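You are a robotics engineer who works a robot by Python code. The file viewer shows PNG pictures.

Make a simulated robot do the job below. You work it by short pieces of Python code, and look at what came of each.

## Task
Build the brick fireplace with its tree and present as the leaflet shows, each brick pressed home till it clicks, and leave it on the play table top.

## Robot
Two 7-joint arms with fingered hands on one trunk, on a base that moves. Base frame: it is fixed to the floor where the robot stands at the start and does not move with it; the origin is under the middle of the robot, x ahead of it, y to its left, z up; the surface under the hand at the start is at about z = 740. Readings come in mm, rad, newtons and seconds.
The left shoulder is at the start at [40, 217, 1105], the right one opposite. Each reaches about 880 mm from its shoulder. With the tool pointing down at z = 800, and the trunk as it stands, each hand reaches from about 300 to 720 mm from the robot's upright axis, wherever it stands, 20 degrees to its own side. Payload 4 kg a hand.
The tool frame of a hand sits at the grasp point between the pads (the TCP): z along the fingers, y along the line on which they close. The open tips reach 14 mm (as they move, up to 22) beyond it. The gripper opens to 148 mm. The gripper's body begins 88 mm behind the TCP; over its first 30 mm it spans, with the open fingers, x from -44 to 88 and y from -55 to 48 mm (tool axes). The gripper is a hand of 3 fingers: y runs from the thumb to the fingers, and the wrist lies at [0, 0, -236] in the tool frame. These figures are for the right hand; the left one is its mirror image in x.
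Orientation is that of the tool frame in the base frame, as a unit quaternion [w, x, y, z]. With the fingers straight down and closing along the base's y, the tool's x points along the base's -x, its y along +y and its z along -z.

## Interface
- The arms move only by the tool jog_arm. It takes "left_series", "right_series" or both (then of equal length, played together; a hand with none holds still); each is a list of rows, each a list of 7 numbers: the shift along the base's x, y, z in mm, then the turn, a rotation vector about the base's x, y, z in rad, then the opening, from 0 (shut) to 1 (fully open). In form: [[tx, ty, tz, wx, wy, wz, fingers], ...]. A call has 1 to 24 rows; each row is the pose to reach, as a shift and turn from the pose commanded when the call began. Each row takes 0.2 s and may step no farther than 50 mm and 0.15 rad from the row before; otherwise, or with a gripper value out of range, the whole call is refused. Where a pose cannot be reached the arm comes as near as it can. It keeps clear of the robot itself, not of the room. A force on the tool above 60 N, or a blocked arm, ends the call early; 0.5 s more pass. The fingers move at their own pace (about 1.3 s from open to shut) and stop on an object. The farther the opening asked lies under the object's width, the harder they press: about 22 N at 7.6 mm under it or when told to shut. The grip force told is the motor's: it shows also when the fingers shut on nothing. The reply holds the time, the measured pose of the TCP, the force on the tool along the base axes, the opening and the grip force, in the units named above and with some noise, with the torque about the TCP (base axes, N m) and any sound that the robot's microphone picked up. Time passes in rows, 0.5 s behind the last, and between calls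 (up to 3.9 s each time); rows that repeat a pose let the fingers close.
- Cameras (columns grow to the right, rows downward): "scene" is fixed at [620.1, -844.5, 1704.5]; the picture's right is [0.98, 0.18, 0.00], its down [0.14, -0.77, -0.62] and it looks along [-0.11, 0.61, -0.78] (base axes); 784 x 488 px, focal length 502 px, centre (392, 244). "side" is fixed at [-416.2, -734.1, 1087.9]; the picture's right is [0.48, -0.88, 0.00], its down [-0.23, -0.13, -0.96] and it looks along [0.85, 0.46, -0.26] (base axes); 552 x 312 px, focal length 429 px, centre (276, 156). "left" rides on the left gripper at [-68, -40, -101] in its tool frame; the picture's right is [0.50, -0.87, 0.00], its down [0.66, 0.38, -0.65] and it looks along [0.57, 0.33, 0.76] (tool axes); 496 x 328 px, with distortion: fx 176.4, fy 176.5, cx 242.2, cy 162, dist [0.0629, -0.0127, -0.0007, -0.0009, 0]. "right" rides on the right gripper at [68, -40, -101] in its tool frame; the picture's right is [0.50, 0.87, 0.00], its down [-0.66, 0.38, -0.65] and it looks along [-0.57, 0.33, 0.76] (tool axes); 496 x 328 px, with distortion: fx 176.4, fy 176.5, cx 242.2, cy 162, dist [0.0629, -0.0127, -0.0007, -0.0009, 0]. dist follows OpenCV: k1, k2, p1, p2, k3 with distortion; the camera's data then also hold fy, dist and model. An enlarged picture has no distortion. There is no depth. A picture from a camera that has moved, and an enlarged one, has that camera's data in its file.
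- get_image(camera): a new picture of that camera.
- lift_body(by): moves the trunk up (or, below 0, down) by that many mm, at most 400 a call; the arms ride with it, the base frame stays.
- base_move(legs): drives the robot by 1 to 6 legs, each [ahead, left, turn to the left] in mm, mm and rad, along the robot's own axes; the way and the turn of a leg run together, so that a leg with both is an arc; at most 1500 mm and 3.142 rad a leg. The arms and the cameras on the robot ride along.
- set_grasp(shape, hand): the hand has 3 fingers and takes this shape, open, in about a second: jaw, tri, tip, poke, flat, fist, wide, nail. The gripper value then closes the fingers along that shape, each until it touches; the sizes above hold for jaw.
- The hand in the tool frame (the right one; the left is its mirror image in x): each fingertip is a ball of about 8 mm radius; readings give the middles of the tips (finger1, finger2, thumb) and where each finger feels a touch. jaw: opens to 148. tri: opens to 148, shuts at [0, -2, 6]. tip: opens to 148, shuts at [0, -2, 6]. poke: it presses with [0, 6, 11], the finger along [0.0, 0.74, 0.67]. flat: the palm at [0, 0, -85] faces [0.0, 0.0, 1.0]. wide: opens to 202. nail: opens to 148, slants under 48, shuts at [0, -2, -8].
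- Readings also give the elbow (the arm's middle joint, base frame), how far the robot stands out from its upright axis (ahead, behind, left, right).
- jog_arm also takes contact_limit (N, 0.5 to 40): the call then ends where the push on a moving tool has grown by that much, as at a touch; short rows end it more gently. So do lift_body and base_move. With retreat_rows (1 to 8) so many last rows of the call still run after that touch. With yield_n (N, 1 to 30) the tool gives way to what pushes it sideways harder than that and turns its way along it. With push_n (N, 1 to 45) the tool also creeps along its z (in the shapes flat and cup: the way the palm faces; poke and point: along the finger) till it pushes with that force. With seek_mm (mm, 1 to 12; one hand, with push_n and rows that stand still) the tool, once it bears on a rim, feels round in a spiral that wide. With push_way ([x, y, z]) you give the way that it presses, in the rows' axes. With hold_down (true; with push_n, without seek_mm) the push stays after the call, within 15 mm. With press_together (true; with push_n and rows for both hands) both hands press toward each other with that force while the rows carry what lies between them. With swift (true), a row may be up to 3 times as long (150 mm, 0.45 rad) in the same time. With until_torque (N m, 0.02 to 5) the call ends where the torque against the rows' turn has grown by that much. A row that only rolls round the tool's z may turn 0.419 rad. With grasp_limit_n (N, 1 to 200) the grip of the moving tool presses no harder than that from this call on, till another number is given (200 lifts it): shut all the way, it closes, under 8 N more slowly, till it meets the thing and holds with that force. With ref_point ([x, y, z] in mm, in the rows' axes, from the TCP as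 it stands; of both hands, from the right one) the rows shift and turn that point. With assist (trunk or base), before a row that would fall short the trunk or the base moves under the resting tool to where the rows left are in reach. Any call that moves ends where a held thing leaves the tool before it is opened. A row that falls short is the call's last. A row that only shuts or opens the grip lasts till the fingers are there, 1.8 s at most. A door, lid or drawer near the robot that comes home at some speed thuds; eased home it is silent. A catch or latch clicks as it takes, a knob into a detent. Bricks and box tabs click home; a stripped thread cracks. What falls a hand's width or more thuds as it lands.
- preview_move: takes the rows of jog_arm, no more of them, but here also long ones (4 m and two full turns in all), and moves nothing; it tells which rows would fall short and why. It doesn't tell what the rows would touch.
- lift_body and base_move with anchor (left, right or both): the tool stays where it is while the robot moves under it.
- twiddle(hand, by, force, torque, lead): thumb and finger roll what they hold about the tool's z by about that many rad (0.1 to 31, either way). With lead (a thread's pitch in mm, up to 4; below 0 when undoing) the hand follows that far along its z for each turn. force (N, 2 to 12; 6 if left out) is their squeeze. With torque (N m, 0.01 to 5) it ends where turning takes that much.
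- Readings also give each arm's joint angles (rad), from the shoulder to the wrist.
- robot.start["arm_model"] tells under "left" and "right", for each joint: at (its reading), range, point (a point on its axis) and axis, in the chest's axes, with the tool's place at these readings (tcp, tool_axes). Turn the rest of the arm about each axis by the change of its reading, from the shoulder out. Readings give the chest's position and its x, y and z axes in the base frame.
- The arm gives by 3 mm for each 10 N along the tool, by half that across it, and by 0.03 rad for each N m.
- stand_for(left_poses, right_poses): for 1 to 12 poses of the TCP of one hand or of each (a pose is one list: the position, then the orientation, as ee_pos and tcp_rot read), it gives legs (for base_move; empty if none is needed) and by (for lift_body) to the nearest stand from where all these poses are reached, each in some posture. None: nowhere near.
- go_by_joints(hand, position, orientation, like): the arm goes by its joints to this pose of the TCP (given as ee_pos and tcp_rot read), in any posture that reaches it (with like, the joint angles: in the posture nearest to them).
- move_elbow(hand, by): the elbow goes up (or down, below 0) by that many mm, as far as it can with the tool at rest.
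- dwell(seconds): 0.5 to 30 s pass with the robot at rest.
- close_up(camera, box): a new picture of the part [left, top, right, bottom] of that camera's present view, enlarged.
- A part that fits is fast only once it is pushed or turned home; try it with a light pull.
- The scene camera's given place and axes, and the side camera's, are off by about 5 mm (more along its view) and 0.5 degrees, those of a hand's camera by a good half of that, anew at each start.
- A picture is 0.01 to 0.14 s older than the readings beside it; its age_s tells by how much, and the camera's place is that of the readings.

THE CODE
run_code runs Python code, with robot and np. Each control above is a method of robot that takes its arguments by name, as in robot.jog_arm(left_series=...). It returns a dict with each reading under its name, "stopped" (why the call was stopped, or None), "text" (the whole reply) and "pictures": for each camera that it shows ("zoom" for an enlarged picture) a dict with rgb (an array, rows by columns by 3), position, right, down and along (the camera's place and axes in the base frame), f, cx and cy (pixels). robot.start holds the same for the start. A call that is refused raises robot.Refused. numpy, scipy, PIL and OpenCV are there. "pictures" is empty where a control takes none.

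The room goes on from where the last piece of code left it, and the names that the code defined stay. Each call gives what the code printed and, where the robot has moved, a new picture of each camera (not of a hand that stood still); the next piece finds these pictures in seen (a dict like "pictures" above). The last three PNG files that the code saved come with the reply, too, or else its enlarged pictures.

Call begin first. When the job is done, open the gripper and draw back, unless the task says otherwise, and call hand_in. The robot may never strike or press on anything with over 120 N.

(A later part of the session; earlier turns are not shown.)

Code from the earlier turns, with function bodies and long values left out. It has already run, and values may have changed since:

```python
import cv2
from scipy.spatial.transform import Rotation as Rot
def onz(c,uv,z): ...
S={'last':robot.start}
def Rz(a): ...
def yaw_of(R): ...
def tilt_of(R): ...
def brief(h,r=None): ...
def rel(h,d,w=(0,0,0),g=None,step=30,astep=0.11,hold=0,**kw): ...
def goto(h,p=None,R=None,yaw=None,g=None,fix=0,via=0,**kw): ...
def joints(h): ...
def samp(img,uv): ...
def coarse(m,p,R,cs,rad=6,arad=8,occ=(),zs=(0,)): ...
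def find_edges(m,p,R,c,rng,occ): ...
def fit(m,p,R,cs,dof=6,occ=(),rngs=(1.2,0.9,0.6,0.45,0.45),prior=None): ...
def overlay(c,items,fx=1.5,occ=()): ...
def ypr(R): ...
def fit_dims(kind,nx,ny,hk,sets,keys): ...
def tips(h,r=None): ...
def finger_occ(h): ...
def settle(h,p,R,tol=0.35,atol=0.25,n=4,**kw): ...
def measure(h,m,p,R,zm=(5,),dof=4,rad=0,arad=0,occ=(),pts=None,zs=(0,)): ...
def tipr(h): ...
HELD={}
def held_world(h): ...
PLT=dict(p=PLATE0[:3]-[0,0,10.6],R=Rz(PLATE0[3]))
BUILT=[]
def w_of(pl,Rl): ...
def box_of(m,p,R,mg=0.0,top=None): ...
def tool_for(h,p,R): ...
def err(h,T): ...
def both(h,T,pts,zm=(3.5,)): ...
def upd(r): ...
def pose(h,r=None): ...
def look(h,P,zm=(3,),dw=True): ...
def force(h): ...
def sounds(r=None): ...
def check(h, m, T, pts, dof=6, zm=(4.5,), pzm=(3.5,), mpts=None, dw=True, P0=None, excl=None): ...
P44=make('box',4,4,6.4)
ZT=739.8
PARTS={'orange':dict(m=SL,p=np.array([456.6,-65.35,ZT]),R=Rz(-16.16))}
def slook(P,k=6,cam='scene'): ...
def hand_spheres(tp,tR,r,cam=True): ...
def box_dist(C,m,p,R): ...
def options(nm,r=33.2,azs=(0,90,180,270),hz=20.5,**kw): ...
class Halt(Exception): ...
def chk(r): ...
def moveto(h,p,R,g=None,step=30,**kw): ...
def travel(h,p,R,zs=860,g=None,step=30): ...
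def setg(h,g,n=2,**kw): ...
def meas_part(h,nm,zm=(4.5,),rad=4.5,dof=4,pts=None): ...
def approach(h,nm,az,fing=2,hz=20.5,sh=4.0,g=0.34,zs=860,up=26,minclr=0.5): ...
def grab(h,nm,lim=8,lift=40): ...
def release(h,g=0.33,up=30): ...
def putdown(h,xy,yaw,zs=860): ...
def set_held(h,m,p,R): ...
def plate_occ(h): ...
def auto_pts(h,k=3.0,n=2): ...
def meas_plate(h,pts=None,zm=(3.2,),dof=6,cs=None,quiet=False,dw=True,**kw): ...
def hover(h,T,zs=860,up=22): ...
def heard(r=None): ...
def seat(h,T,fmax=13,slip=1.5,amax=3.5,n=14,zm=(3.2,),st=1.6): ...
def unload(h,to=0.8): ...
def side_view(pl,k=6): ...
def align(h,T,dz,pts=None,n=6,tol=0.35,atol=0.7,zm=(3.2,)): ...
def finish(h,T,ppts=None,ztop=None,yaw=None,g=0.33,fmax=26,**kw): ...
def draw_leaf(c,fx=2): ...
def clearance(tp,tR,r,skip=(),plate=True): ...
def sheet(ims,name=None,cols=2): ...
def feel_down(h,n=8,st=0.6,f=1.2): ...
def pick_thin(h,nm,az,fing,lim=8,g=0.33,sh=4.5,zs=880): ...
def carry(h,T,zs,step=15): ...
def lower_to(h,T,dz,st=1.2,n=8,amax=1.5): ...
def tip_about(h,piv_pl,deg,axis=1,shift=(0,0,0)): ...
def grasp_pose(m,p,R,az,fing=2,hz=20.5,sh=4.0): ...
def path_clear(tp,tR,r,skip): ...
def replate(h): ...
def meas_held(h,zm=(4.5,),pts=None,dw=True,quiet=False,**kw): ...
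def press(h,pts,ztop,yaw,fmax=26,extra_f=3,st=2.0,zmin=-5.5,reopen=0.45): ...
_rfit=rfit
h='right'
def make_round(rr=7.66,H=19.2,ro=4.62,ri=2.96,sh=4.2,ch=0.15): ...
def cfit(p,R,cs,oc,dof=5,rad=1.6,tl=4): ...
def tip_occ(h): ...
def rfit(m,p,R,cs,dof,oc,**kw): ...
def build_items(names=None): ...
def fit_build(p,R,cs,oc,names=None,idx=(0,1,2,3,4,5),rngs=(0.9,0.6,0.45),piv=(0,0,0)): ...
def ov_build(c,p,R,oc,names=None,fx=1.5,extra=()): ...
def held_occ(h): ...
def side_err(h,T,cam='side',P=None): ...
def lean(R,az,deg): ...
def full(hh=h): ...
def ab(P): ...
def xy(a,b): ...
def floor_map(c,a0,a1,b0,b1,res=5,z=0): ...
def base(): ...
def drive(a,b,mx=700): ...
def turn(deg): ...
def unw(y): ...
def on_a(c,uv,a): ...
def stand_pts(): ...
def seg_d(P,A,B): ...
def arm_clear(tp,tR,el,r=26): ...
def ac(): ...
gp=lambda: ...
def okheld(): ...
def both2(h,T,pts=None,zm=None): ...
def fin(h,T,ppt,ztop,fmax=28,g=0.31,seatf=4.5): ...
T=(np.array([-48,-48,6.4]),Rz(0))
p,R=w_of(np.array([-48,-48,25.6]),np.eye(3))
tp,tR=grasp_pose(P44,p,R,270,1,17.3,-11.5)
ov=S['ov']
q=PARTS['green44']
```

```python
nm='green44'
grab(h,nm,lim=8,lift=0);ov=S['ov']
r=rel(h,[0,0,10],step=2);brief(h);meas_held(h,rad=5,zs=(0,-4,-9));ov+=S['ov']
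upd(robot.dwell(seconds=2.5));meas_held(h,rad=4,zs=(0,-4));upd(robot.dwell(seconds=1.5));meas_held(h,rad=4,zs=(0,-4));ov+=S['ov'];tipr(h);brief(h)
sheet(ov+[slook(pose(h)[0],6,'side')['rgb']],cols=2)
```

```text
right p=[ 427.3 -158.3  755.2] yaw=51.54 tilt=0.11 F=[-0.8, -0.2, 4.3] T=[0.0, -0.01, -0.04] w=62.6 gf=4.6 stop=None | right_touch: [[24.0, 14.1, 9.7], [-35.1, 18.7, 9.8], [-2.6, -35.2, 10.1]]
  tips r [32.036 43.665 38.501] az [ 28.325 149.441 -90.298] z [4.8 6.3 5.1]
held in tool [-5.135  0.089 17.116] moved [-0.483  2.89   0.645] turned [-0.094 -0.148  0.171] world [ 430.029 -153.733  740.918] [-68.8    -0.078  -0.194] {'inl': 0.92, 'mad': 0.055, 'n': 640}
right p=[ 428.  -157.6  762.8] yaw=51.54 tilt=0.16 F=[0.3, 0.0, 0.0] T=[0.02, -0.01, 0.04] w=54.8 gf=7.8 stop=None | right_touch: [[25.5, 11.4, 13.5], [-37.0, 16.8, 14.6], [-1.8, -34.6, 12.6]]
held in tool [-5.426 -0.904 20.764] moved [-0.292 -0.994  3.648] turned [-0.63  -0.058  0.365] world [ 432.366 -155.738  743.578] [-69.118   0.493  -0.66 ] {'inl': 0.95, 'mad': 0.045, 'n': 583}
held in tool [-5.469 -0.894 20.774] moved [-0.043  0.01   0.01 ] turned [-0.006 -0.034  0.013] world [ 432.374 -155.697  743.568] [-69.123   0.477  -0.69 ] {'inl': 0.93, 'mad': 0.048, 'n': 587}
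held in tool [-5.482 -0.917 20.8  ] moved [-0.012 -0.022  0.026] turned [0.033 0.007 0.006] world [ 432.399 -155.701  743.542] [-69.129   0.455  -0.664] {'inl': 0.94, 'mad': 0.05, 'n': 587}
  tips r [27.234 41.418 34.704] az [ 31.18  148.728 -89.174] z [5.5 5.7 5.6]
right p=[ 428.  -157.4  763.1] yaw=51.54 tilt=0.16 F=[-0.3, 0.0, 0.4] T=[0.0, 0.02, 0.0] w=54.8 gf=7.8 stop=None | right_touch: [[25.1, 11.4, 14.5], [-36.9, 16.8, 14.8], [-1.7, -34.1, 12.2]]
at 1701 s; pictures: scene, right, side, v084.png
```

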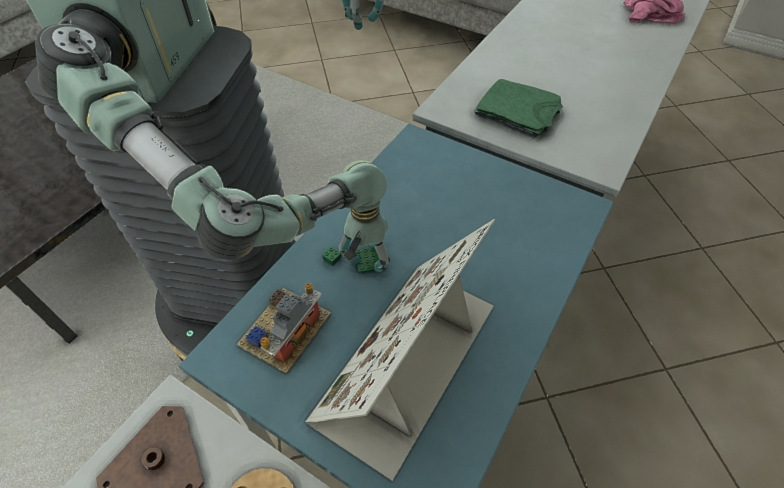

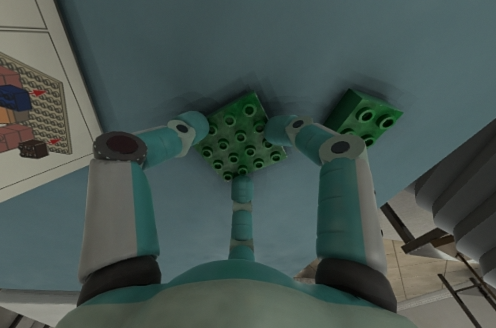

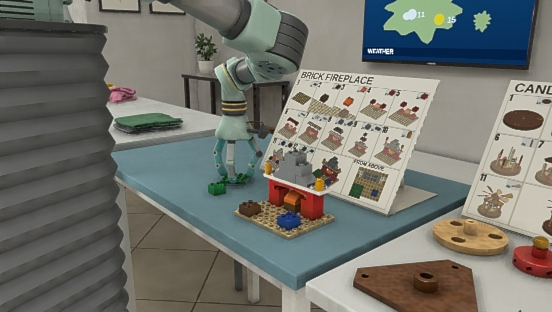

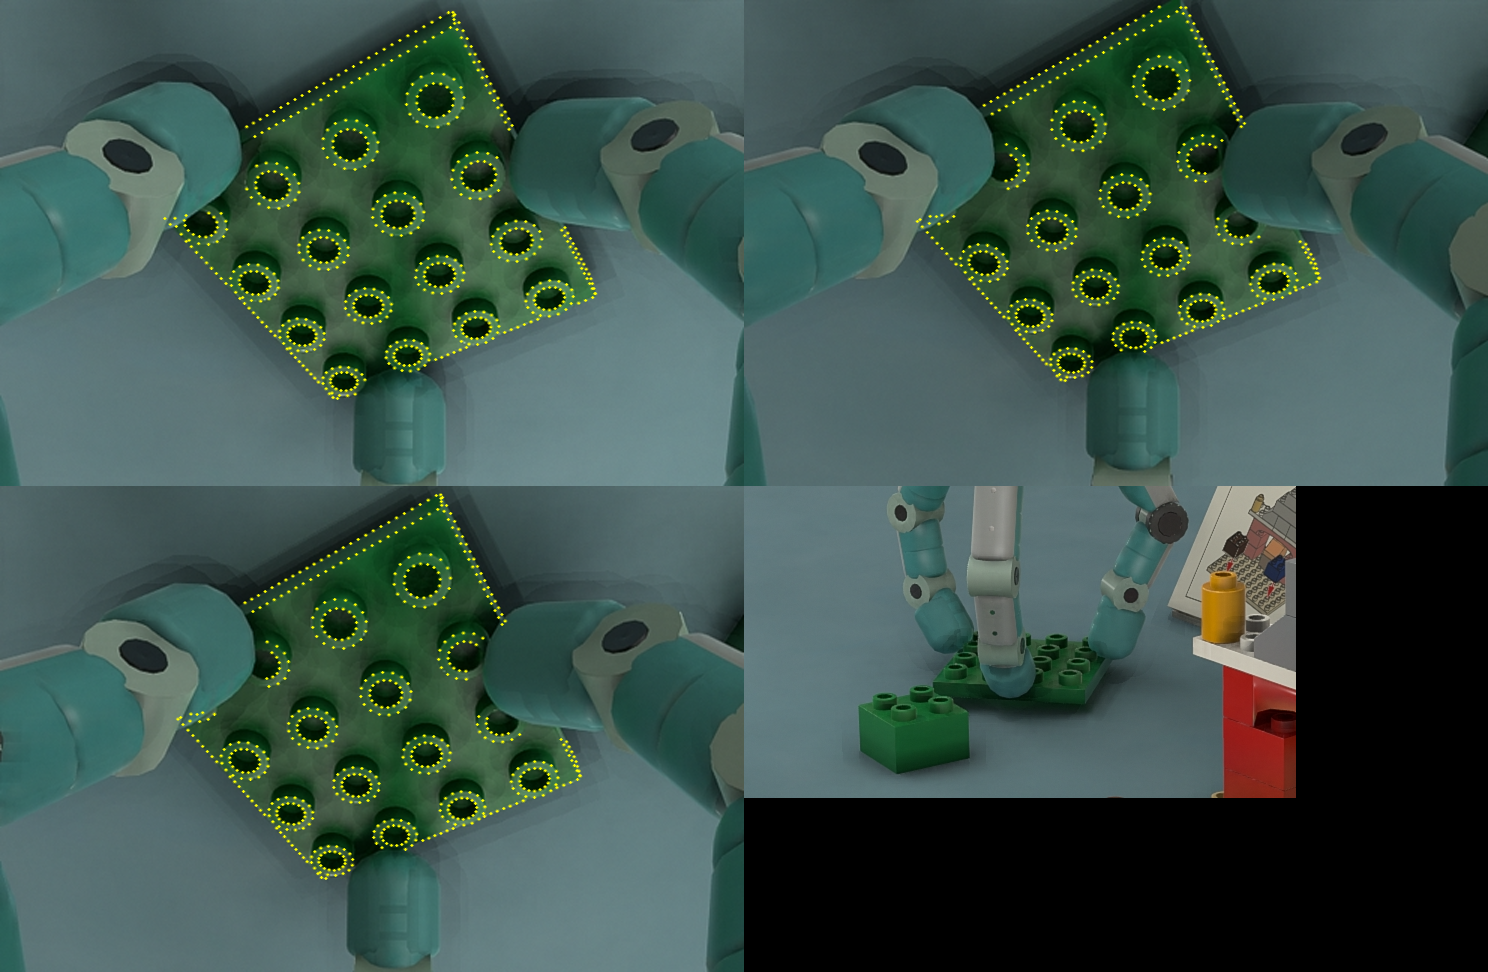

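```python
rel(h,[0,0,-3],step=1.5,hold=1);feel_down(h,n=5,st=0.8,f=1.0)
meas_held(h);p,R=held_world(h);PARTS[nm].update(p=p,R=Rz(ypr(R)[0]))
HELD.pop(h);setg(h,0.58,3);meas_part(h,nm)
q=PARTS[nm]
for i in range(4):
    tp,tR=grasp_pose(q['m'],q['p'],q['R'],270,1,17.5,-11.5);d=tp-pose(h)[0]
    if np.abs(d).max()<0.7: break
    chk(rel(h,d,Rot.from_matrix(tR@pose(h)[1].T).as_rotvec() if i==0 else [0,0,0],step=2,hold=1,contact_limit=4));meas_part(h,nm)
feel_down(h,f=0.9);meas_part(h,nm)
grab(h,nm,lim=3.5,lift=0);upd(robot.dwell(seconds=1.5));brief(h);ov=S['ov']
r=rel(h,[0,0,10],step=2);brief(h);meas_held(h,rad=5,zs=(0,-4,-9))
upd(robot.dwell(seconds=2.5));meas_held(h,rad=4,zs=(0,-4));upd(robot.dwell(seconds=1.5));meas_held(h,rad=4,zs=(0,-4));ov+=S['ov'];tipr(h);brief(h)
sheet(ov+[slook(pose(h)[0],6,'side')['rgb']],cols=2)
```

```text
on table F [-0.42 -0.6   1.15] [[25.6, 10.9, 13.7], [-36.9, 17.6, 14.9], [-2.1, -34.4, 12.1]]
held in tool [-5.516 -0.913 20.758] moved [-0.035  0.004 -0.042] turned [ 0.255 -0.058  0.025] world [ 432.31  -154.167  740.271] [-69.285  -0.019  -0.429] {'inl': 0.92, 'mad': 0.048, 'n': 577}
green44 [ 432.545 -156.621  739.122] [-69.938   0.      0.   ] moved [ 0.235 -2.454 -1.15 ] {'inl': 0.9, 'mad': 0.052, 'n': 712}
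green44 [ 432.31  -154.835  739.339] [-69.855   0.      0.   ] moved [-0.236  1.786  0.217] {'inl': 0.91, 'mad': 0.053, 'n': 712}
green44 [ 432.314 -154.881  739.304] [-69.875   0.      0.   ] moved [ 0.004 -0.046 -0.034] {'inl': 0.91, 'mad': 0.052, 'n': 710}
  on table F [ 0.45 -0.2   1.71] [[46.1, 25.2, 14.8], None, None]
green44 [ 432.086 -156.48   739.523] [-69.823   0.      0.   ] moved [-0.227 -1.599  0.218] {'inl': 0.92, 'mad': 0.053, 'n': 711}
right p=[ 427.7 -157.   755.9] yaw=49.90 tilt=0.26 F=[-0.9, -0.5, 1.6] T=[-0.01, -0.03, 0.0] w=64.6 gf=3.1 stop=None | right_touch: [[22.3, 12.3, 8.5], [-34.5, 16.9, 8.8], [-2.2, -38.0, 8.8]]
  tips r [30.413 42.532 41.703] az [ 29.768 148.851 -89.313] z [5.4 5.  6.1]
held in tool [-6.497 -2.722 16.605] moved [-2.252  0.232  0.276] turned [-0.123  0.111 -0.195] world [ 433.871 -153.537  739.874] [-69.659  -0.017  -0.178] {'inl': 0.92, 'mad': 0.053, 'n': 659}
right p=[ 427.6 -157.   756.4] yaw=49.90 tilt=0.26 F=[-1.1, 0.3, 2.5] T=[0.0, 0.0, -0.04] w=63.1 gf=3.5 stop=None | right_touch: [[22.0, 12.4, 8.6], [-33.6, 17.8, 9.5], [-2.5, -36.8, 9.5]]
STOPPED stopped in row 5 (right hand): the held thing left the tool; the commanded pose is now the measured one
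right p=[ 428.5 -156.1  766.8] yaw=49.90 tilt=0.26 F=[0.7, -0.4, 1.9] T=[-0.02, 0.03, -0.01] w=39.6 gf=0.0 stop=stopped in row 5 (right hand): the held thing left the tool; the commanded pose is now the measured one | right_touch: [[14.9, 7.6, 15.3], None, [2.1, -31.1, 14.2]]
held in tool [-5.823 -3.47  25.904] moved [ 0.674 -0.748  9.299] turned [-0.121 -0.362  1.757] world [ 432.66  -155.033  739.352] [-71.41    0.011  -0.567] {'inl': 0.81, 'mad': 0.06, 'n': 400}
held in tool [-6.452 -4.896 25.792] moved [-0.629 -1.426 -0.112] turned [-0.429  0.501 -6.033] world [ 434.316 -155.544  739.688] [-65.392   0.67   -0.428] {'inl': 0.85, 'mad': 0.07, 'n': 383}
held in tool [-6.52  -4.897 25.828] moved [-0.068 -0.001  0.035] turned [ 0.022 -0.102  0.   ] world [ 434.361 -155.493  739.653] [-65.392   0.588  -0.493] {'inl': 0.84, 'mad': 0.066, 'n': 384}
  tips r [ 6.297 32.86  12.506] az [ 10.061 149.455 -91.833] z [5.9 5.8 3.8]
right p=[ 426.7 -157.6  764.6] yaw=50.05 tilt=0.32 F=[-0.7, -0.1, 0.3] T=[-0.03, -0.02, -0.02] w=18.4 gf=3.2 stop=None | right_touch: [[1.6, 1.4, 12.5], [-28.5, 15.5, 15.2], None]
at 1727 s; pictures: scene, right, side, v085.png
```

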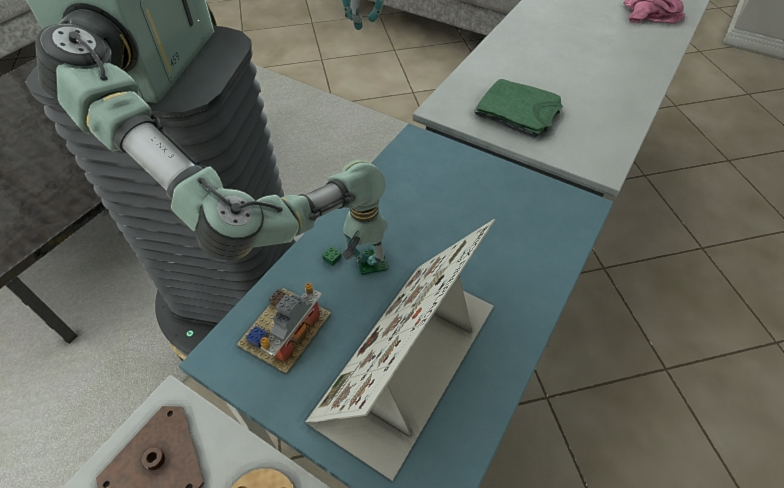

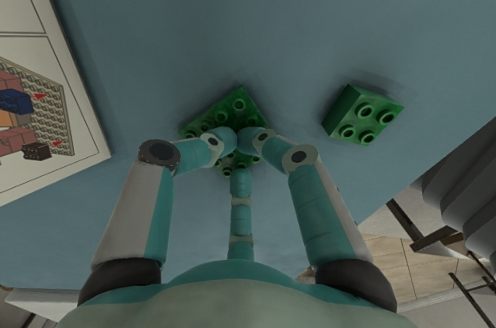

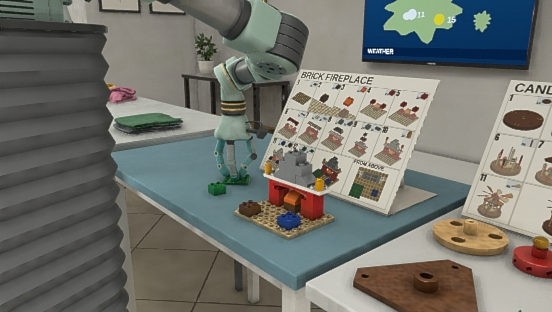

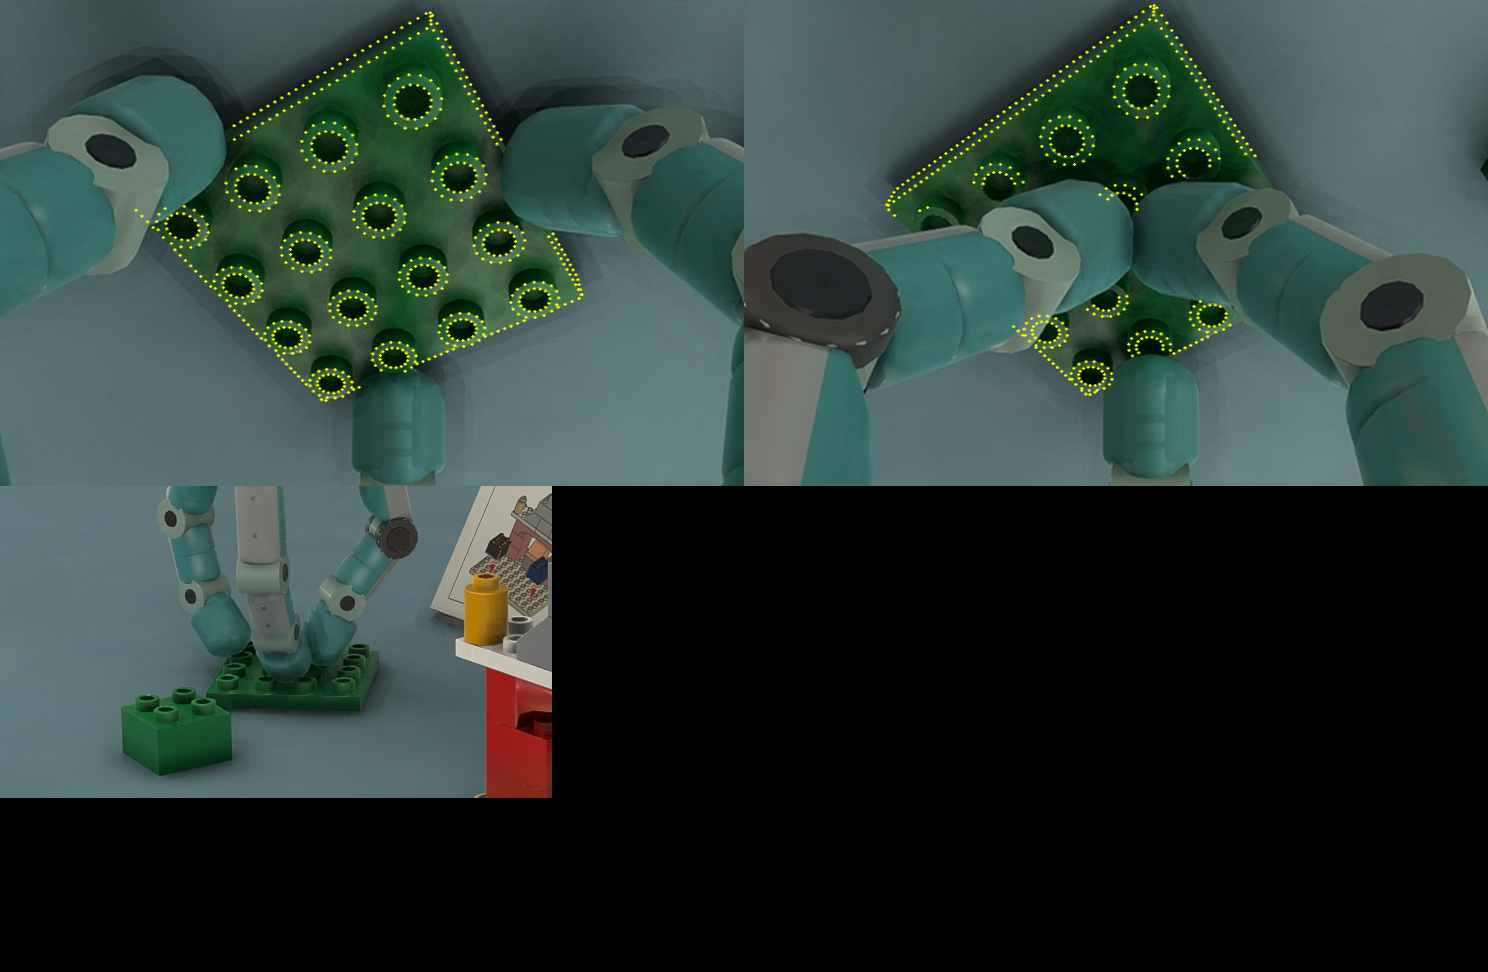

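```python
p,R=held_world(h);PARTS[nm].update(p=p,R=Rz(ypr(R)[0]));HELD.pop(h)
rel(h,[0,0,4],step=2);setg(h,0.58,3);meas_part(h,nm);q=PARTS[nm]
for i in range(5):
    tp,tR=grasp_pose(q['m'],q['p'],q['R'],270,1,17.5,-11.0);d=tp-pose(h)[0]
    if np.abs(d).max()<0.6: break
    if i==0: d[2]=0
    chk(rel(h,d*(0.7 if np.abs(d).max()<1.5 else 1),Rot.from_matrix(tR@pose(h)[1].T).as_rotvec() if i==0 else [0,0,0],step=2,hold=1,contact_limit=4));meas_part(h,nm)
print(clearance(*pose(h),51,(nm,)))
feel_down(h,f=0.9);meas_part(h,nm)
grab(h,nm,lim=9,lift=0);upd(robot.dwell(seconds=1.0));brief(h);ov=S['ov']
for i in range(5):
    r=rel(h,[0,0,2],step=1,hold=2);brief(h)
    if r['stopped']: break
meas_held(h,rad=5,zs=(0,-4,-9))
upd(robot.dwell(seconds=2.5));meas_held(h,rad=4,zs=(0,-4));upd(robot.dwell(seconds=1.5));meas_held(h,rad=4,zs=(0,-4));ov+=S['ov'];tipr(h);brief(h)
sheet(ov+[slook(pose(h)[0],6,'side')['rgb']],cols=2)
```

```text
STOPPED stopped in row 2 (right hand): the held thing left the tool; the commanded pose is now the measured one
green44 [ 431.634 -155.413  739.45 ] [-69.931   0.      0.   ] moved [-2.727  0.08  -0.203] {'inl': 0.89, 'mad': 0.055, 'n': 709}
green44 [ 431.643 -155.434  739.433] [-69.93   0.     0.  ] moved [ 0.009 -0.021 -0.017] {'inl': 0.9, 'mad': 0.053, 'n': 719}
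green44 [ 431.465 -155.993  740.779] [-70.026   0.      0.   ] moved [-0.178 -0.559  1.346] {'inl': 0.91, 'mad': 0.053, 'n': 709}
[(4.5, 'green22'), (42.9, 'leaflet')]
  on table F [ 0.25 -0.17  1.43] [[45.5, 25.7, 15.0], [-43.9, 27.2, 14.7], None]
green44 [ 431.661 -154.351  739.21 ] [-70.033   0.      0.   ] moved [ 0.196  1.643 -1.569] {'inl': 0.91, 'mad': 0.052, 'n': 711}
right p=[ 428.  -158.3  755.6] yaw=49.95 tilt=0.26 F=[-0.9, -0.3, 4.0] T=[-0.03, -0.01, -0.02] w=62.7 gf=4.9 stop=None | right_touch: [[22.7, 12.8, 10.3], [-33.9, 18.0, 10.3], [-1.8, -37.0, 10.0]]
  tips r [30.24  41.915 40.6  ] az [ 29.956 149.458 -90.282] z [5.2 5.8 4.7]
held in tool [-5.469 -1.757 17.15 ] moved [-0.839  0.3    0.898] turned [-0.163 -0.048  0.006] world [ 432.474 -155.519  739.627] [-70.048   0.05   -0.14 ] {'inl': 0.93, 'mad': 0.054, 'n': 636}
right p=[ 428.1 -158.3  755.6] yaw=49.95 tilt=0.32 F=[-1.2, -0.9, 4.3] T=[0.01, -0.01, -0.02] w=62.7 gf=5.2 stop=None | right_touch: [[22.0, 12.3, 9.2], [-34.7, 17.9, 9.7], [-1.7, -36.6, 10.2]]
right p=[ 427.9 -157.7  759.9] yaw=50.05 tilt=0.26 F=[-0.7, 0.9, 6.0] T=[-0.06, 0.05, 0.04] w=56.9 gf=8.8 stop=None | right_touch: [[21.9, 12.9, 12.4], [-34.8, 17.1, 14.1], [-0.6, -32.4, 9.2]]
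right p=[ 427.8 -157.6  760.3] yaw=50.05 tilt=0.34 F=[0.3, -1.5, 0.8] T=[-0.03, -0.04, 0.01] w=56.4 gf=9.3 stop=None | right_touch: [[23.7, 9.0, 14.6], [-34.8, 16.3, 13.5], [-1.3, -32.9, 9.2]]
right p=[ 428.1 -157.7  761.3] yaw=50.05 tilt=0.11 F=[0.5, 0.8, 0.5] T=[0.0, 0.03, -0.01] w=56.2 gf=8.6 stop=None | right_touch: [[22.8, 9.0, 12.5], [-33.7, 16.7, 14.3], [-2.3, -34.5, 10.8]]
right p=[ 426.7 -159.   762.6] yaw=50.05 tilt=0.26 F=[1.4, 0.7, -0.6] T=[0.02, -0.02, 0.03] w=56.2 gf=9.1 stop=None | right_touch: [[22.5, 9.2, 13.8], [-34.1, 17.1, 14.1], [-2.3, -34.7, 10.8]]
right p=[ 427.5 -158.   763.2] yaw=50.05 tilt=0.26 F=[-0.1, 0.1, 0.6] T=[-0.01, 0.01, 0.01] w=56.2 gf=8.9 stop=None | right_touch: [[23.3, 9.6, 12.6], [-34.6, 16.7, 13.1], [-1.9, -35.1, 11.1]]
held in tool [-6.397 -3.146 20.327] moved [-0.928 -1.389  3.178] turned [-0.753  1.023  1.011] world [ 434.379 -154.867  745.61 ] [-71.053   1.266   0.182] {'inl': 0.95, 'mad': 0.045, 'n': 592}
held in tool [-6.418 -3.153 20.352] moved [-0.021 -0.007  0.024] turned [-0.006  0.01  -0.008] world [ 434.387 -154.754  745.585] [-71.041   1.279   0.186] {'inl': 0.95, 'mad': 0.047, 'n': 597}
held in tool [-6.42  -3.152 20.353] moved [-0.001  0.001  0.002] turned [-0.005  0.003  0.   ] world [ 434.488 -154.752  745.583] [-71.041   1.285   0.185] {'inl': 0.94, 'mad': 0.047, 'n': 596}
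  tips r [25.866 39.315 37.405] az [ 28.646 147.886 -90.919] z [5.5 5.6 5.3]
right p=[ 427.5 -157.8  763.5] yaw=50.05 tilt=0.11 F=[0.7, 0.7, 0.6] T=[0.01, 0.01, 0.01] w=56.2 gf=9.5 stop=None | right_touch: [[22.7, 9.7, 13.3], [-34.1, 17.2, 13.9], [-1.8, -35.0, 11.6]]
at 1752 s; pictures: scene, right, side, v086.png
```

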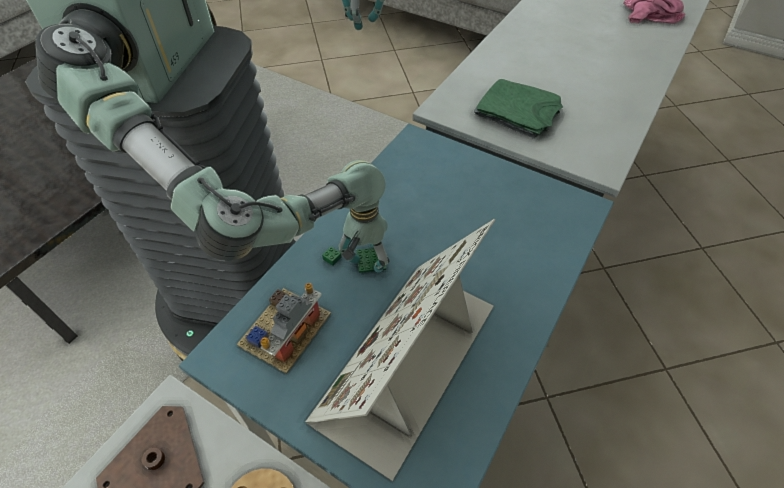

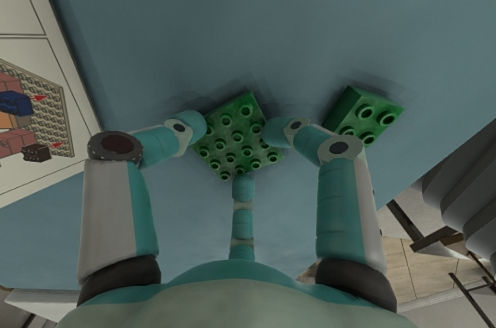

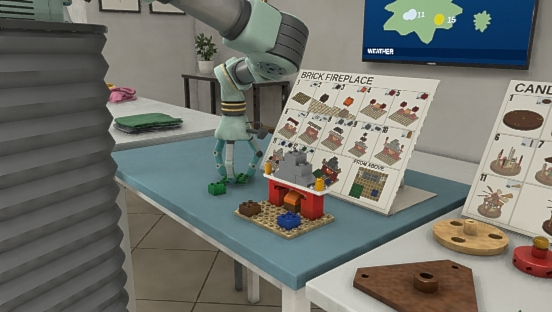

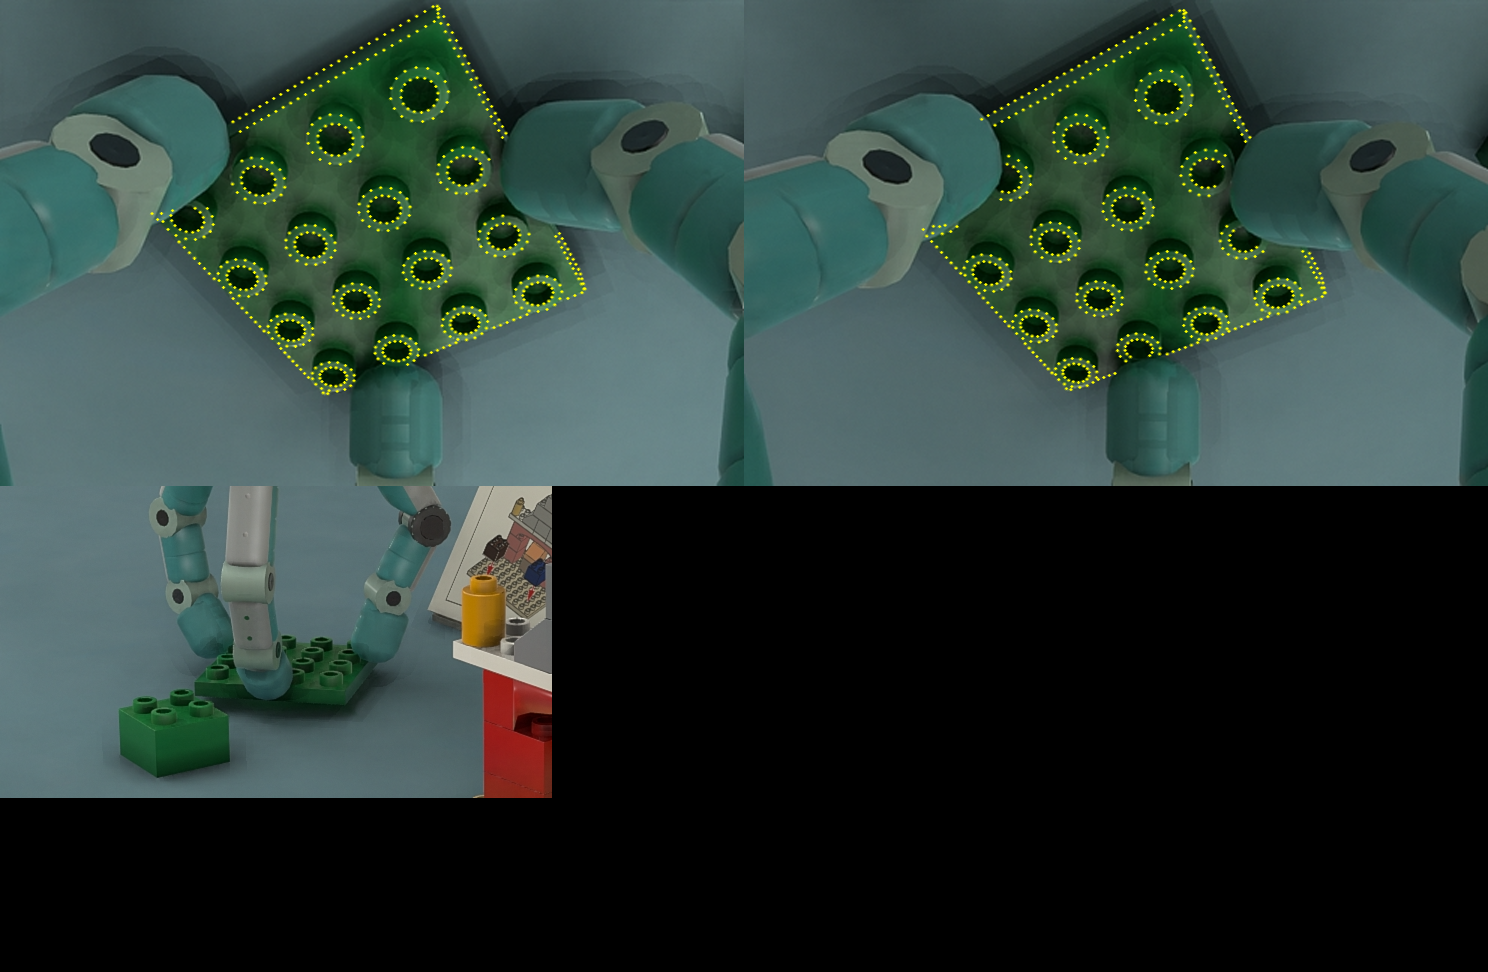

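```python
chk(rel(h,[6,8,2],[0,0,-0.1],step=5));chk(rel(h,[-6,-8,0],[0,0,0.1],step=5));upd(robot.dwell(seconds=4));z0=HELD[h]['p'][2];meas_held(h)
assert abs(HELD[h]['p'][2]-z0)<0.4
PARTS.pop(nm)
T=(np.array([-48,-48,25.6]),Rz(0))
chk(rel(h,[0,0,ZT+42-held_world(h)[0][2]],step=3))
for pl in ([-190,-52,42],[-48,-48,42]):
    tp,tR=tool_for(h,*w_of(np.array(pl,float),T[1]));p0,R0=pose(h)
    print('path',min(clearance(p0+(tp-p0)*s,Rot.from_rotvec(Rot.from_matrix(tR@R0.T).as_rotvec()*s).as_matrix()@R0,42) for s in np.linspace(0,1,12)))
    chk(goto(h,tp,R=tR,step=7,astep=0.04));meas_held(h)
ov=S['ov'];replate(h);ov+=S['ov'];e,a=both(h,T,None,(3.2,))
sheet(ov+S['ov'][1:2]+[side_view(T[0])],'a.png',2)
```

```text
held in tool [-6.425 -3.179 20.338] moved [-0.005 -0.026 -0.016] turned [-0.002 -0.002  0.014] world [ 433.199 -156.326  746.96 ] [-71.334   1.476   0.582] {'inl': 0.94, 'mad': 0.047, 'n': 600}
STOPPED stopped in row 5 (right hand): the held thing left the tool; the commanded pose is now the measured one
   > stopped in row 5 (right hand): the held thing left the tool; the commanded pose is now the measured one
Traceback (most recent call last):
  File "code148", line 6, in <module>
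    chk(rel(h,[0,0,ZT+42-held_world(h)[0][2]],step=3))
    ~~~^^^^^^^^^^^^^^^^^^^^^^^^^^^^^^^^^^^^^^^^^^^^^^^
  File "code39", line 8, in chk
    extra(r);raise Halt(str(r['stopped']))
             ^^^^^^^^^^^^^^^^^^^^^^^^^^^^^
Halt: stopped in row 5 (right hand): the held thing left the tool; the commanded pose is now the measured one
at 1760 s; pictures: scene, right, side, 4466_zoom.png
```

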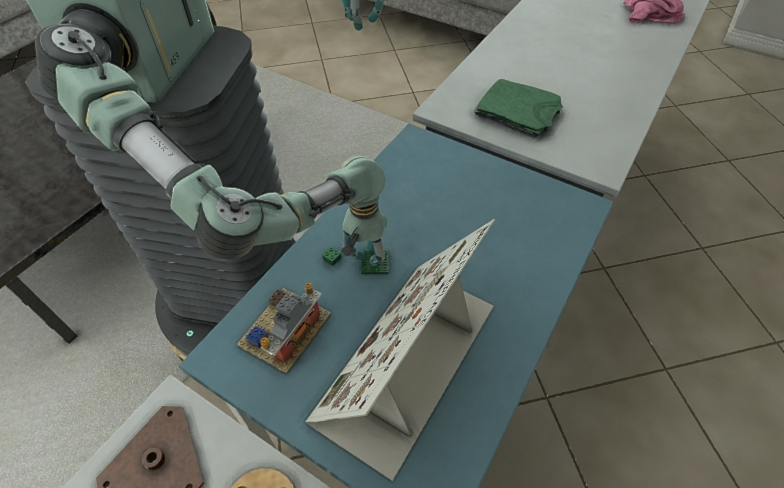

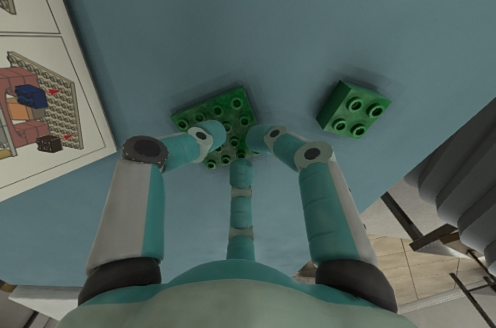

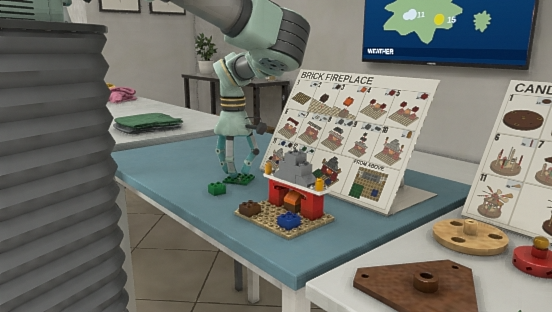

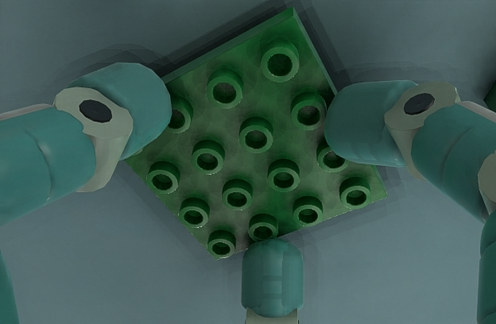

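```python
HELD.pop(h,None);print(heard())
chk(rel(h,[0,0,30],step=6));setg(h,0.6,3,grasp_limit_n=200)
cs=look(h,[[440,-160,745]],(2.4,))
res=[]
for yw in range(-90,0,6):
    for dx in (-8,0,8,16):
        for dy in (-10,0,10):
            pass
c=cs[0];mask=(c['rgb'][...,1].astype(int)-c['rgb'][...,2]>14)&(c['rgb'][...,1].astype(int)-c['rgb'][...,0]>20)
n,lab,st,ce=cv2.connectedComponentsWithStats(mask.astype(np.uint8));k=1+np.argmax(st[1:,4])
ys,xs=np.where(lab==k);Pw=np.array([onz(c,(x,y),ZT+6.4)[0] for x,y in zip(xs[::40],ys[::40])])
rc=cv2.minAreaRect(Pw[:,:2].astype(np.float32));print(rc)
PARTS['green44']=dict(m=P44,p=np.array([rc[0][0],rc[0][1],ZT]),R=Rz(rc[2]%90-90))
meas_part(h,'green44');ov=S['ov']
meas_part(h,'green22');ov+=S['ov']
options('green22',fing=1,sh=4.5)
sheet(ov,cols=2)
```

```text
None
((442.7605285644531, -157.55490112304688), (63.830284118652344, 63.83684539794922), 11.749149322509766)
green44 [ 443.028 -156.91   739.311] [-78.412   0.      0.   ] moved [ 0.267  0.645 -0.489] {'inl': 0.86, 'mad': 0.058, 'n': 744}
green22 [ 340.69  -162.831  738.544] [-116.598    0.       0.   ] moved [-0.683  1.506 -1.256] {'inl': 0.94, 'mad': 0.054, 'n': 121}
green22 az 0 yaw 93 [(22.6, 'green44'), (57.0, 'candle_a')]
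green22 az 90 yaw -177 [(25.3, 'green44'), (80.5, 'plate')]
green22 az 180 yaw -87 [(38.3, 'green44'), (84.2, 'candle_a')]
green22 az 270 yaw 3 [(25.7, 'green44'), (64.2, 'white24a')]
at 1765 s; pictures: scene, right, side, v087.png
```

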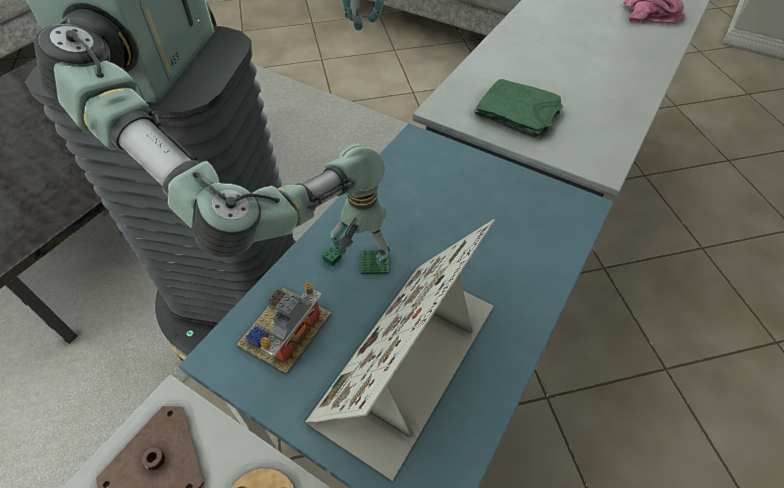

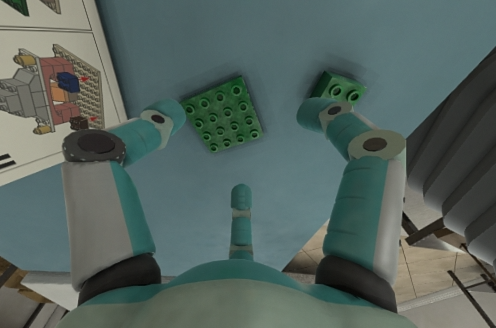

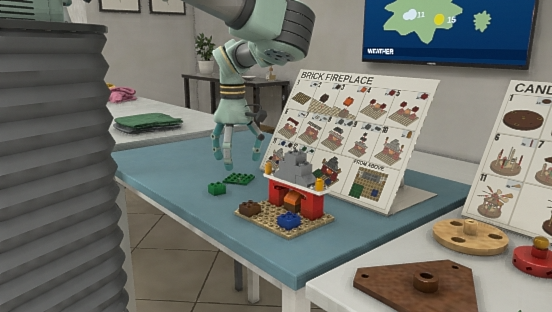

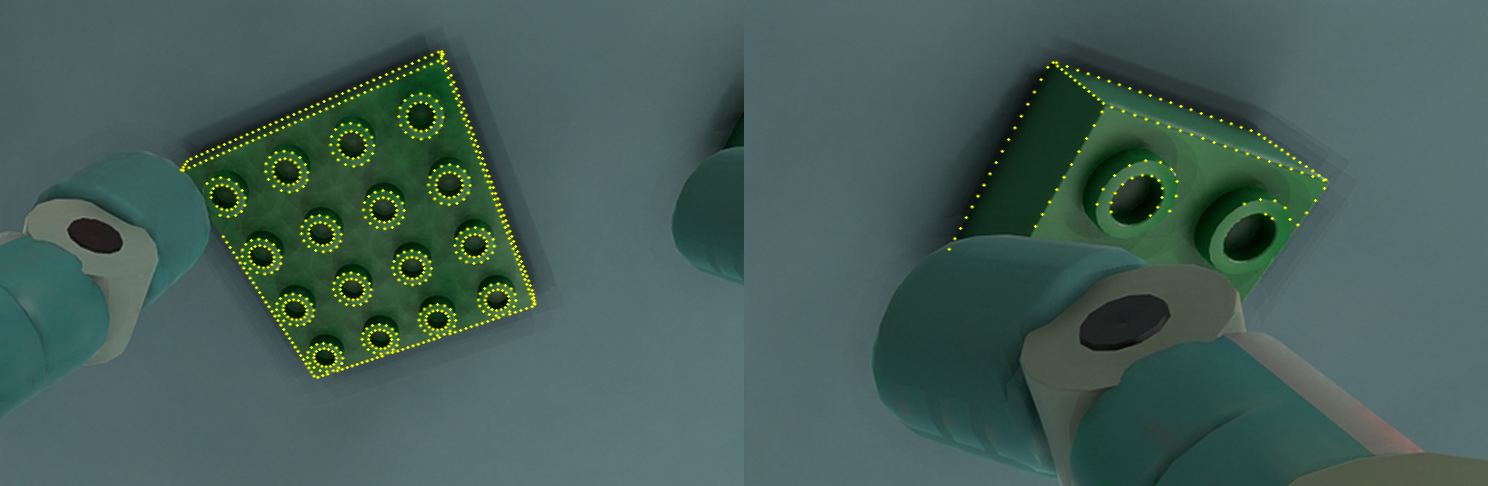

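```python
approach(h,'green22',270,fing=1,sh=4.5,hz=21,g=0.33,zs=815,up=30);ov=S['ov']
grab(h,'green22',lim=11,lift=30);brief(h)
sheet(ov+S['ov'],cols=3)
```

```text
green22 [ 342.189 -162.868  738.645] [-116.804    0.       0.   ] moved [ 1.499 -0.037  0.101] {'inl': 0.91, 'mad': 0.055, 'n': 266}
clearance [(25.3, 'green44'), (64.6, 'white24a')] yaw 3
green22 [ 342.685 -163.169  739.683] [-116.586    0.       0.   ] moved [ 0.496 -0.301  1.039] {'inl': 0.92, 'mad': 0.057, 'n': 265}
green22 [ 341.974 -163.499  739.433] [-116.657    0.       0.   ] moved [-0.711 -0.33  -0.25 ] {'inl': 0.93, 'mad': 0.052, 'n': 269}
green22 [ 342.201 -164.665  739.415] [-116.822    0.       0.   ] moved [ 0.227 -1.166 -0.018] {'inl': 0.92, 'mad': 0.056, 'n': 266}
at grasp, off by [-0.067  0.024  0.212] F [ 0.25  0.24 -0.07]
right p=[ 338.6 -160.4  760. ] yaw=3.32 tilt=0.26 F=[-0.4, -0.7, -1.0] T=[-0.01, 0.01, -0.03] w=30.0 gf=9.8 stop=None | right_touch: [[8.3, 5.7, 5.3], [-18.4, 8.4, 6.2], [-2.4, -18.9, 6.2]]
  tips r [14.895 26.131 23.105] az [ 27.597 147.344 -91.24 ] z [4.1 6.1 5.9]
held in tool [-6.414 -1.334 19.324] moved [-2.478  0.866 -1.447] turned [-2.188  2.755 -0.191] world [ 344.63  -163.653  740.748] [-116.645    2.877   -2.026] {'inl': 0.94, 'mad': 0.04, 'n': 208}
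held in tool [-6.765 -1.35  19.37 ] moved [-0.352 -0.016  0.046] turned [ 0.455 -0.341  0.213] world [ 344.352 -162.784  771.35 ] [-116.721    2.522   -1.686] {'inl': 0.94, 'mad': 0.041, 'n': 208}
grip 29.7 10.9
right p=[ 338.4 -161.   789.6] yaw=3.32 tilt=0.26 F=[-0.1, -0.4, -1.0] T=[0.01, 0.0, -0.01] w=29.7 gf=10.9 stop=None | right_touch: [[8.8, 5.4, 5.4], [-18.6, 9.0, 5.7], [-3.7, -18.0, 5.1]]
at 1780 s; pictures: scene, right, side, v088.png
```

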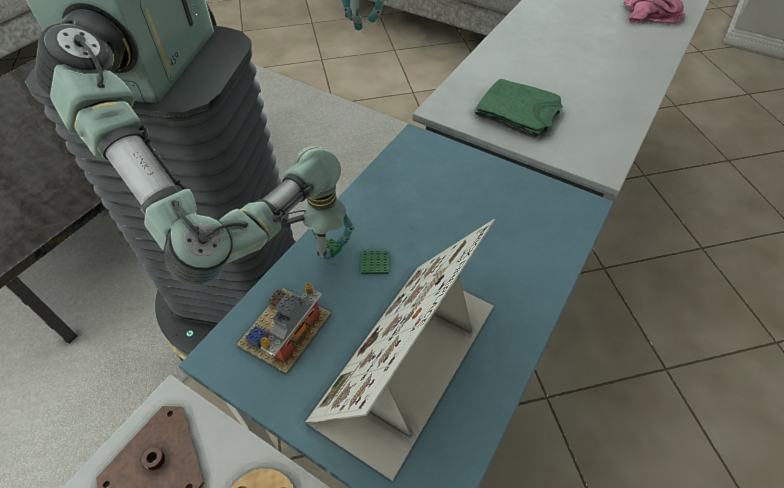

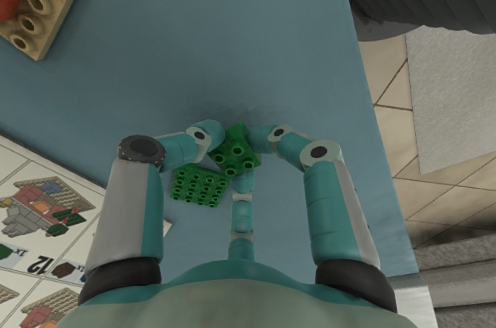

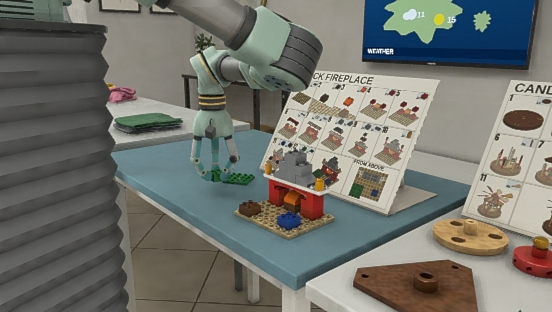

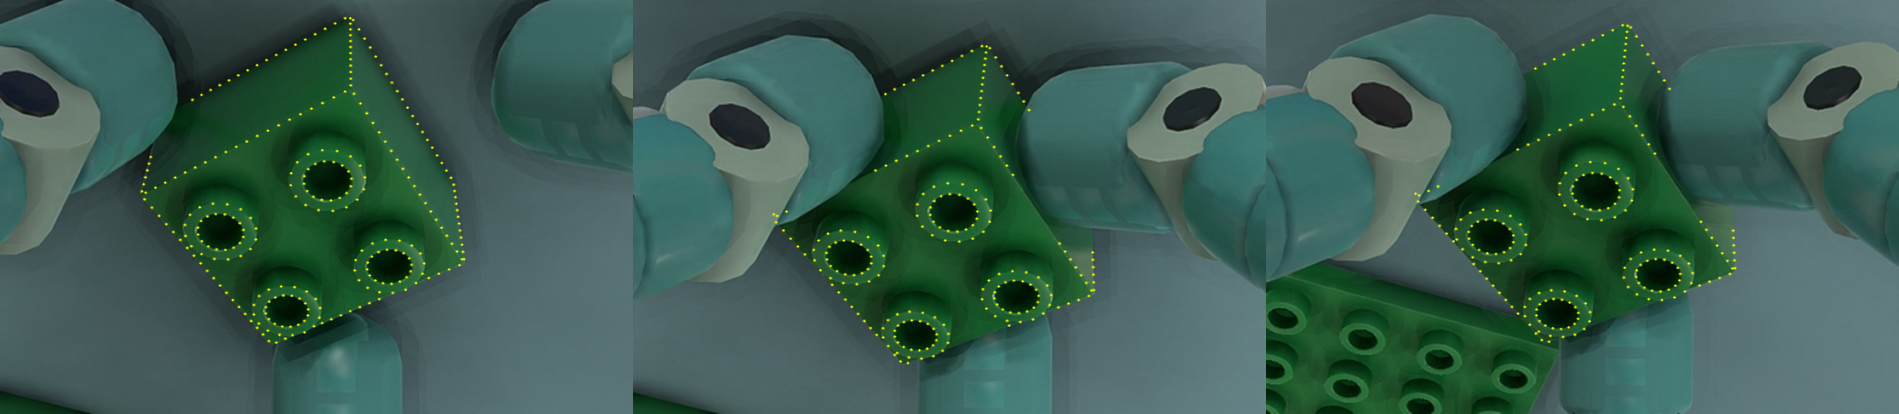

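```python
PLT_main=dict(PLT);BUILT_main=list(BUILT);_meas_plate=meas_plate
def meas_g44(h,pts=None,zm=None,dof=6,cs=None,quiet=False,dw=True,**kw):
    cs=look(h,[PLT['p']+[0,0,8]],(2.7,),dw=dw);oc=plate_occ(h);R0=Rz(ypr(PLT['R'])[0])
    p,R,info=_rfit(P44,PLT['p'],R0,cs,4,oc,arad=0,tries=2,good=0.8)
    if not quiet: print('g44',p,ypr(R),'moved',p-PLT['p'],info)
    PLT.update(p=p,R=R);S['pinfo']=info;S['ov']=[overlay(c,[(P44,p,R)],1.5,oc) for c in cs]
q=PARTS['green44'];PLT.update(p=q['p'].copy(),R=q['R'].copy());BUILT[:]=[];meas_plate=meas_g44
T=(np.array([0,0,6.4]),Rz(0))
p,R=w_of(*T);tp,tR=tool_for(h,p,R);print(tp,yaw_of(tR),tilt_of(tR))
chk(goto(h,tp+[0,0,28],R=tR,step=10));joints(h)
e,a=both(h,T,None);ov=S['ov']
ok=align(h,T,7,n=6);print(ok)
sheet(ov[1:]+S['ov']+[slook(p,6,'side')['rgb']],'a.png',2)
```

```text
[ 436.143 -160.419  764.765] 41.678690156050486 2.78519551472896
  q [1.119, 0.567, -1.497, 1.567, -2.503, 1.63, 1.389] elbow [238.3, -379.2, 1091.3] chest [-71.0, 7.4, 1233.4]
err [-1.044  0.324 27.751] ang [ 0.871 -0.329 -0.228] inl 0.96 0.8 | plate [ 443.699 -156.742  739.908] -78.46 | in tool [-6.907 -1.523 19.381]
err [-1.068  0.185 27.526] ang [ 0.857 -0.316 -0.266] inl 0.96 0.81 | plate [ 443.753 -156.854  740.042] -78.47 | in tool [-6.898 -1.523 19.371]
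err [ 0.567 -0.247  7.486] ang [-0.127  0.143 -0.109] inl 0.96 0.78 | plate [ 444.329 -155.182  737.976] -78.4 | in tool [-6.89  -1.579 19.354]
err [ 0.621 -0.109  7.482] ang [0.937 0.169 0.029] inl 0.95 0.78 | plate [ 444.334 -155.153  737.896] -78.36 | in tool [-7.005 -1.681 19.444]
err [0.598 0.354 7.403] ang [-0.232  0.094 -0.087] inl 0.97 0.79 | plate [ 443.806 -156.792  738.   ] -78.4 | in tool [-7.01  -1.681 19.459]
err [0.303 0.469 6.526] ang [-0.24   0.227 -0.065] inl 0.96 0.77 | plate [ 443.519 -157.35   737.341] -78.45 | in tool [-7.005 -1.682 19.455]
err [-0.097 -0.577  7.146] ang [-0.298  0.213 -0.09 ] inl 0.97 0.77 | plate [ 444.212 -156.481  738.973] -78.3 | in tool [-6.986 -1.684 19.425]
err [-0.162 -0.565  7.279] ang [-0.298  0.218 -0.14 ] inl 0.97 0.82 | plate [ 444.198 -156.422  738.842] -78.24 | in tool [-6.99  -1.682 19.433]
True
at 1791 s; pictures: scene, right, side, v089.png
```

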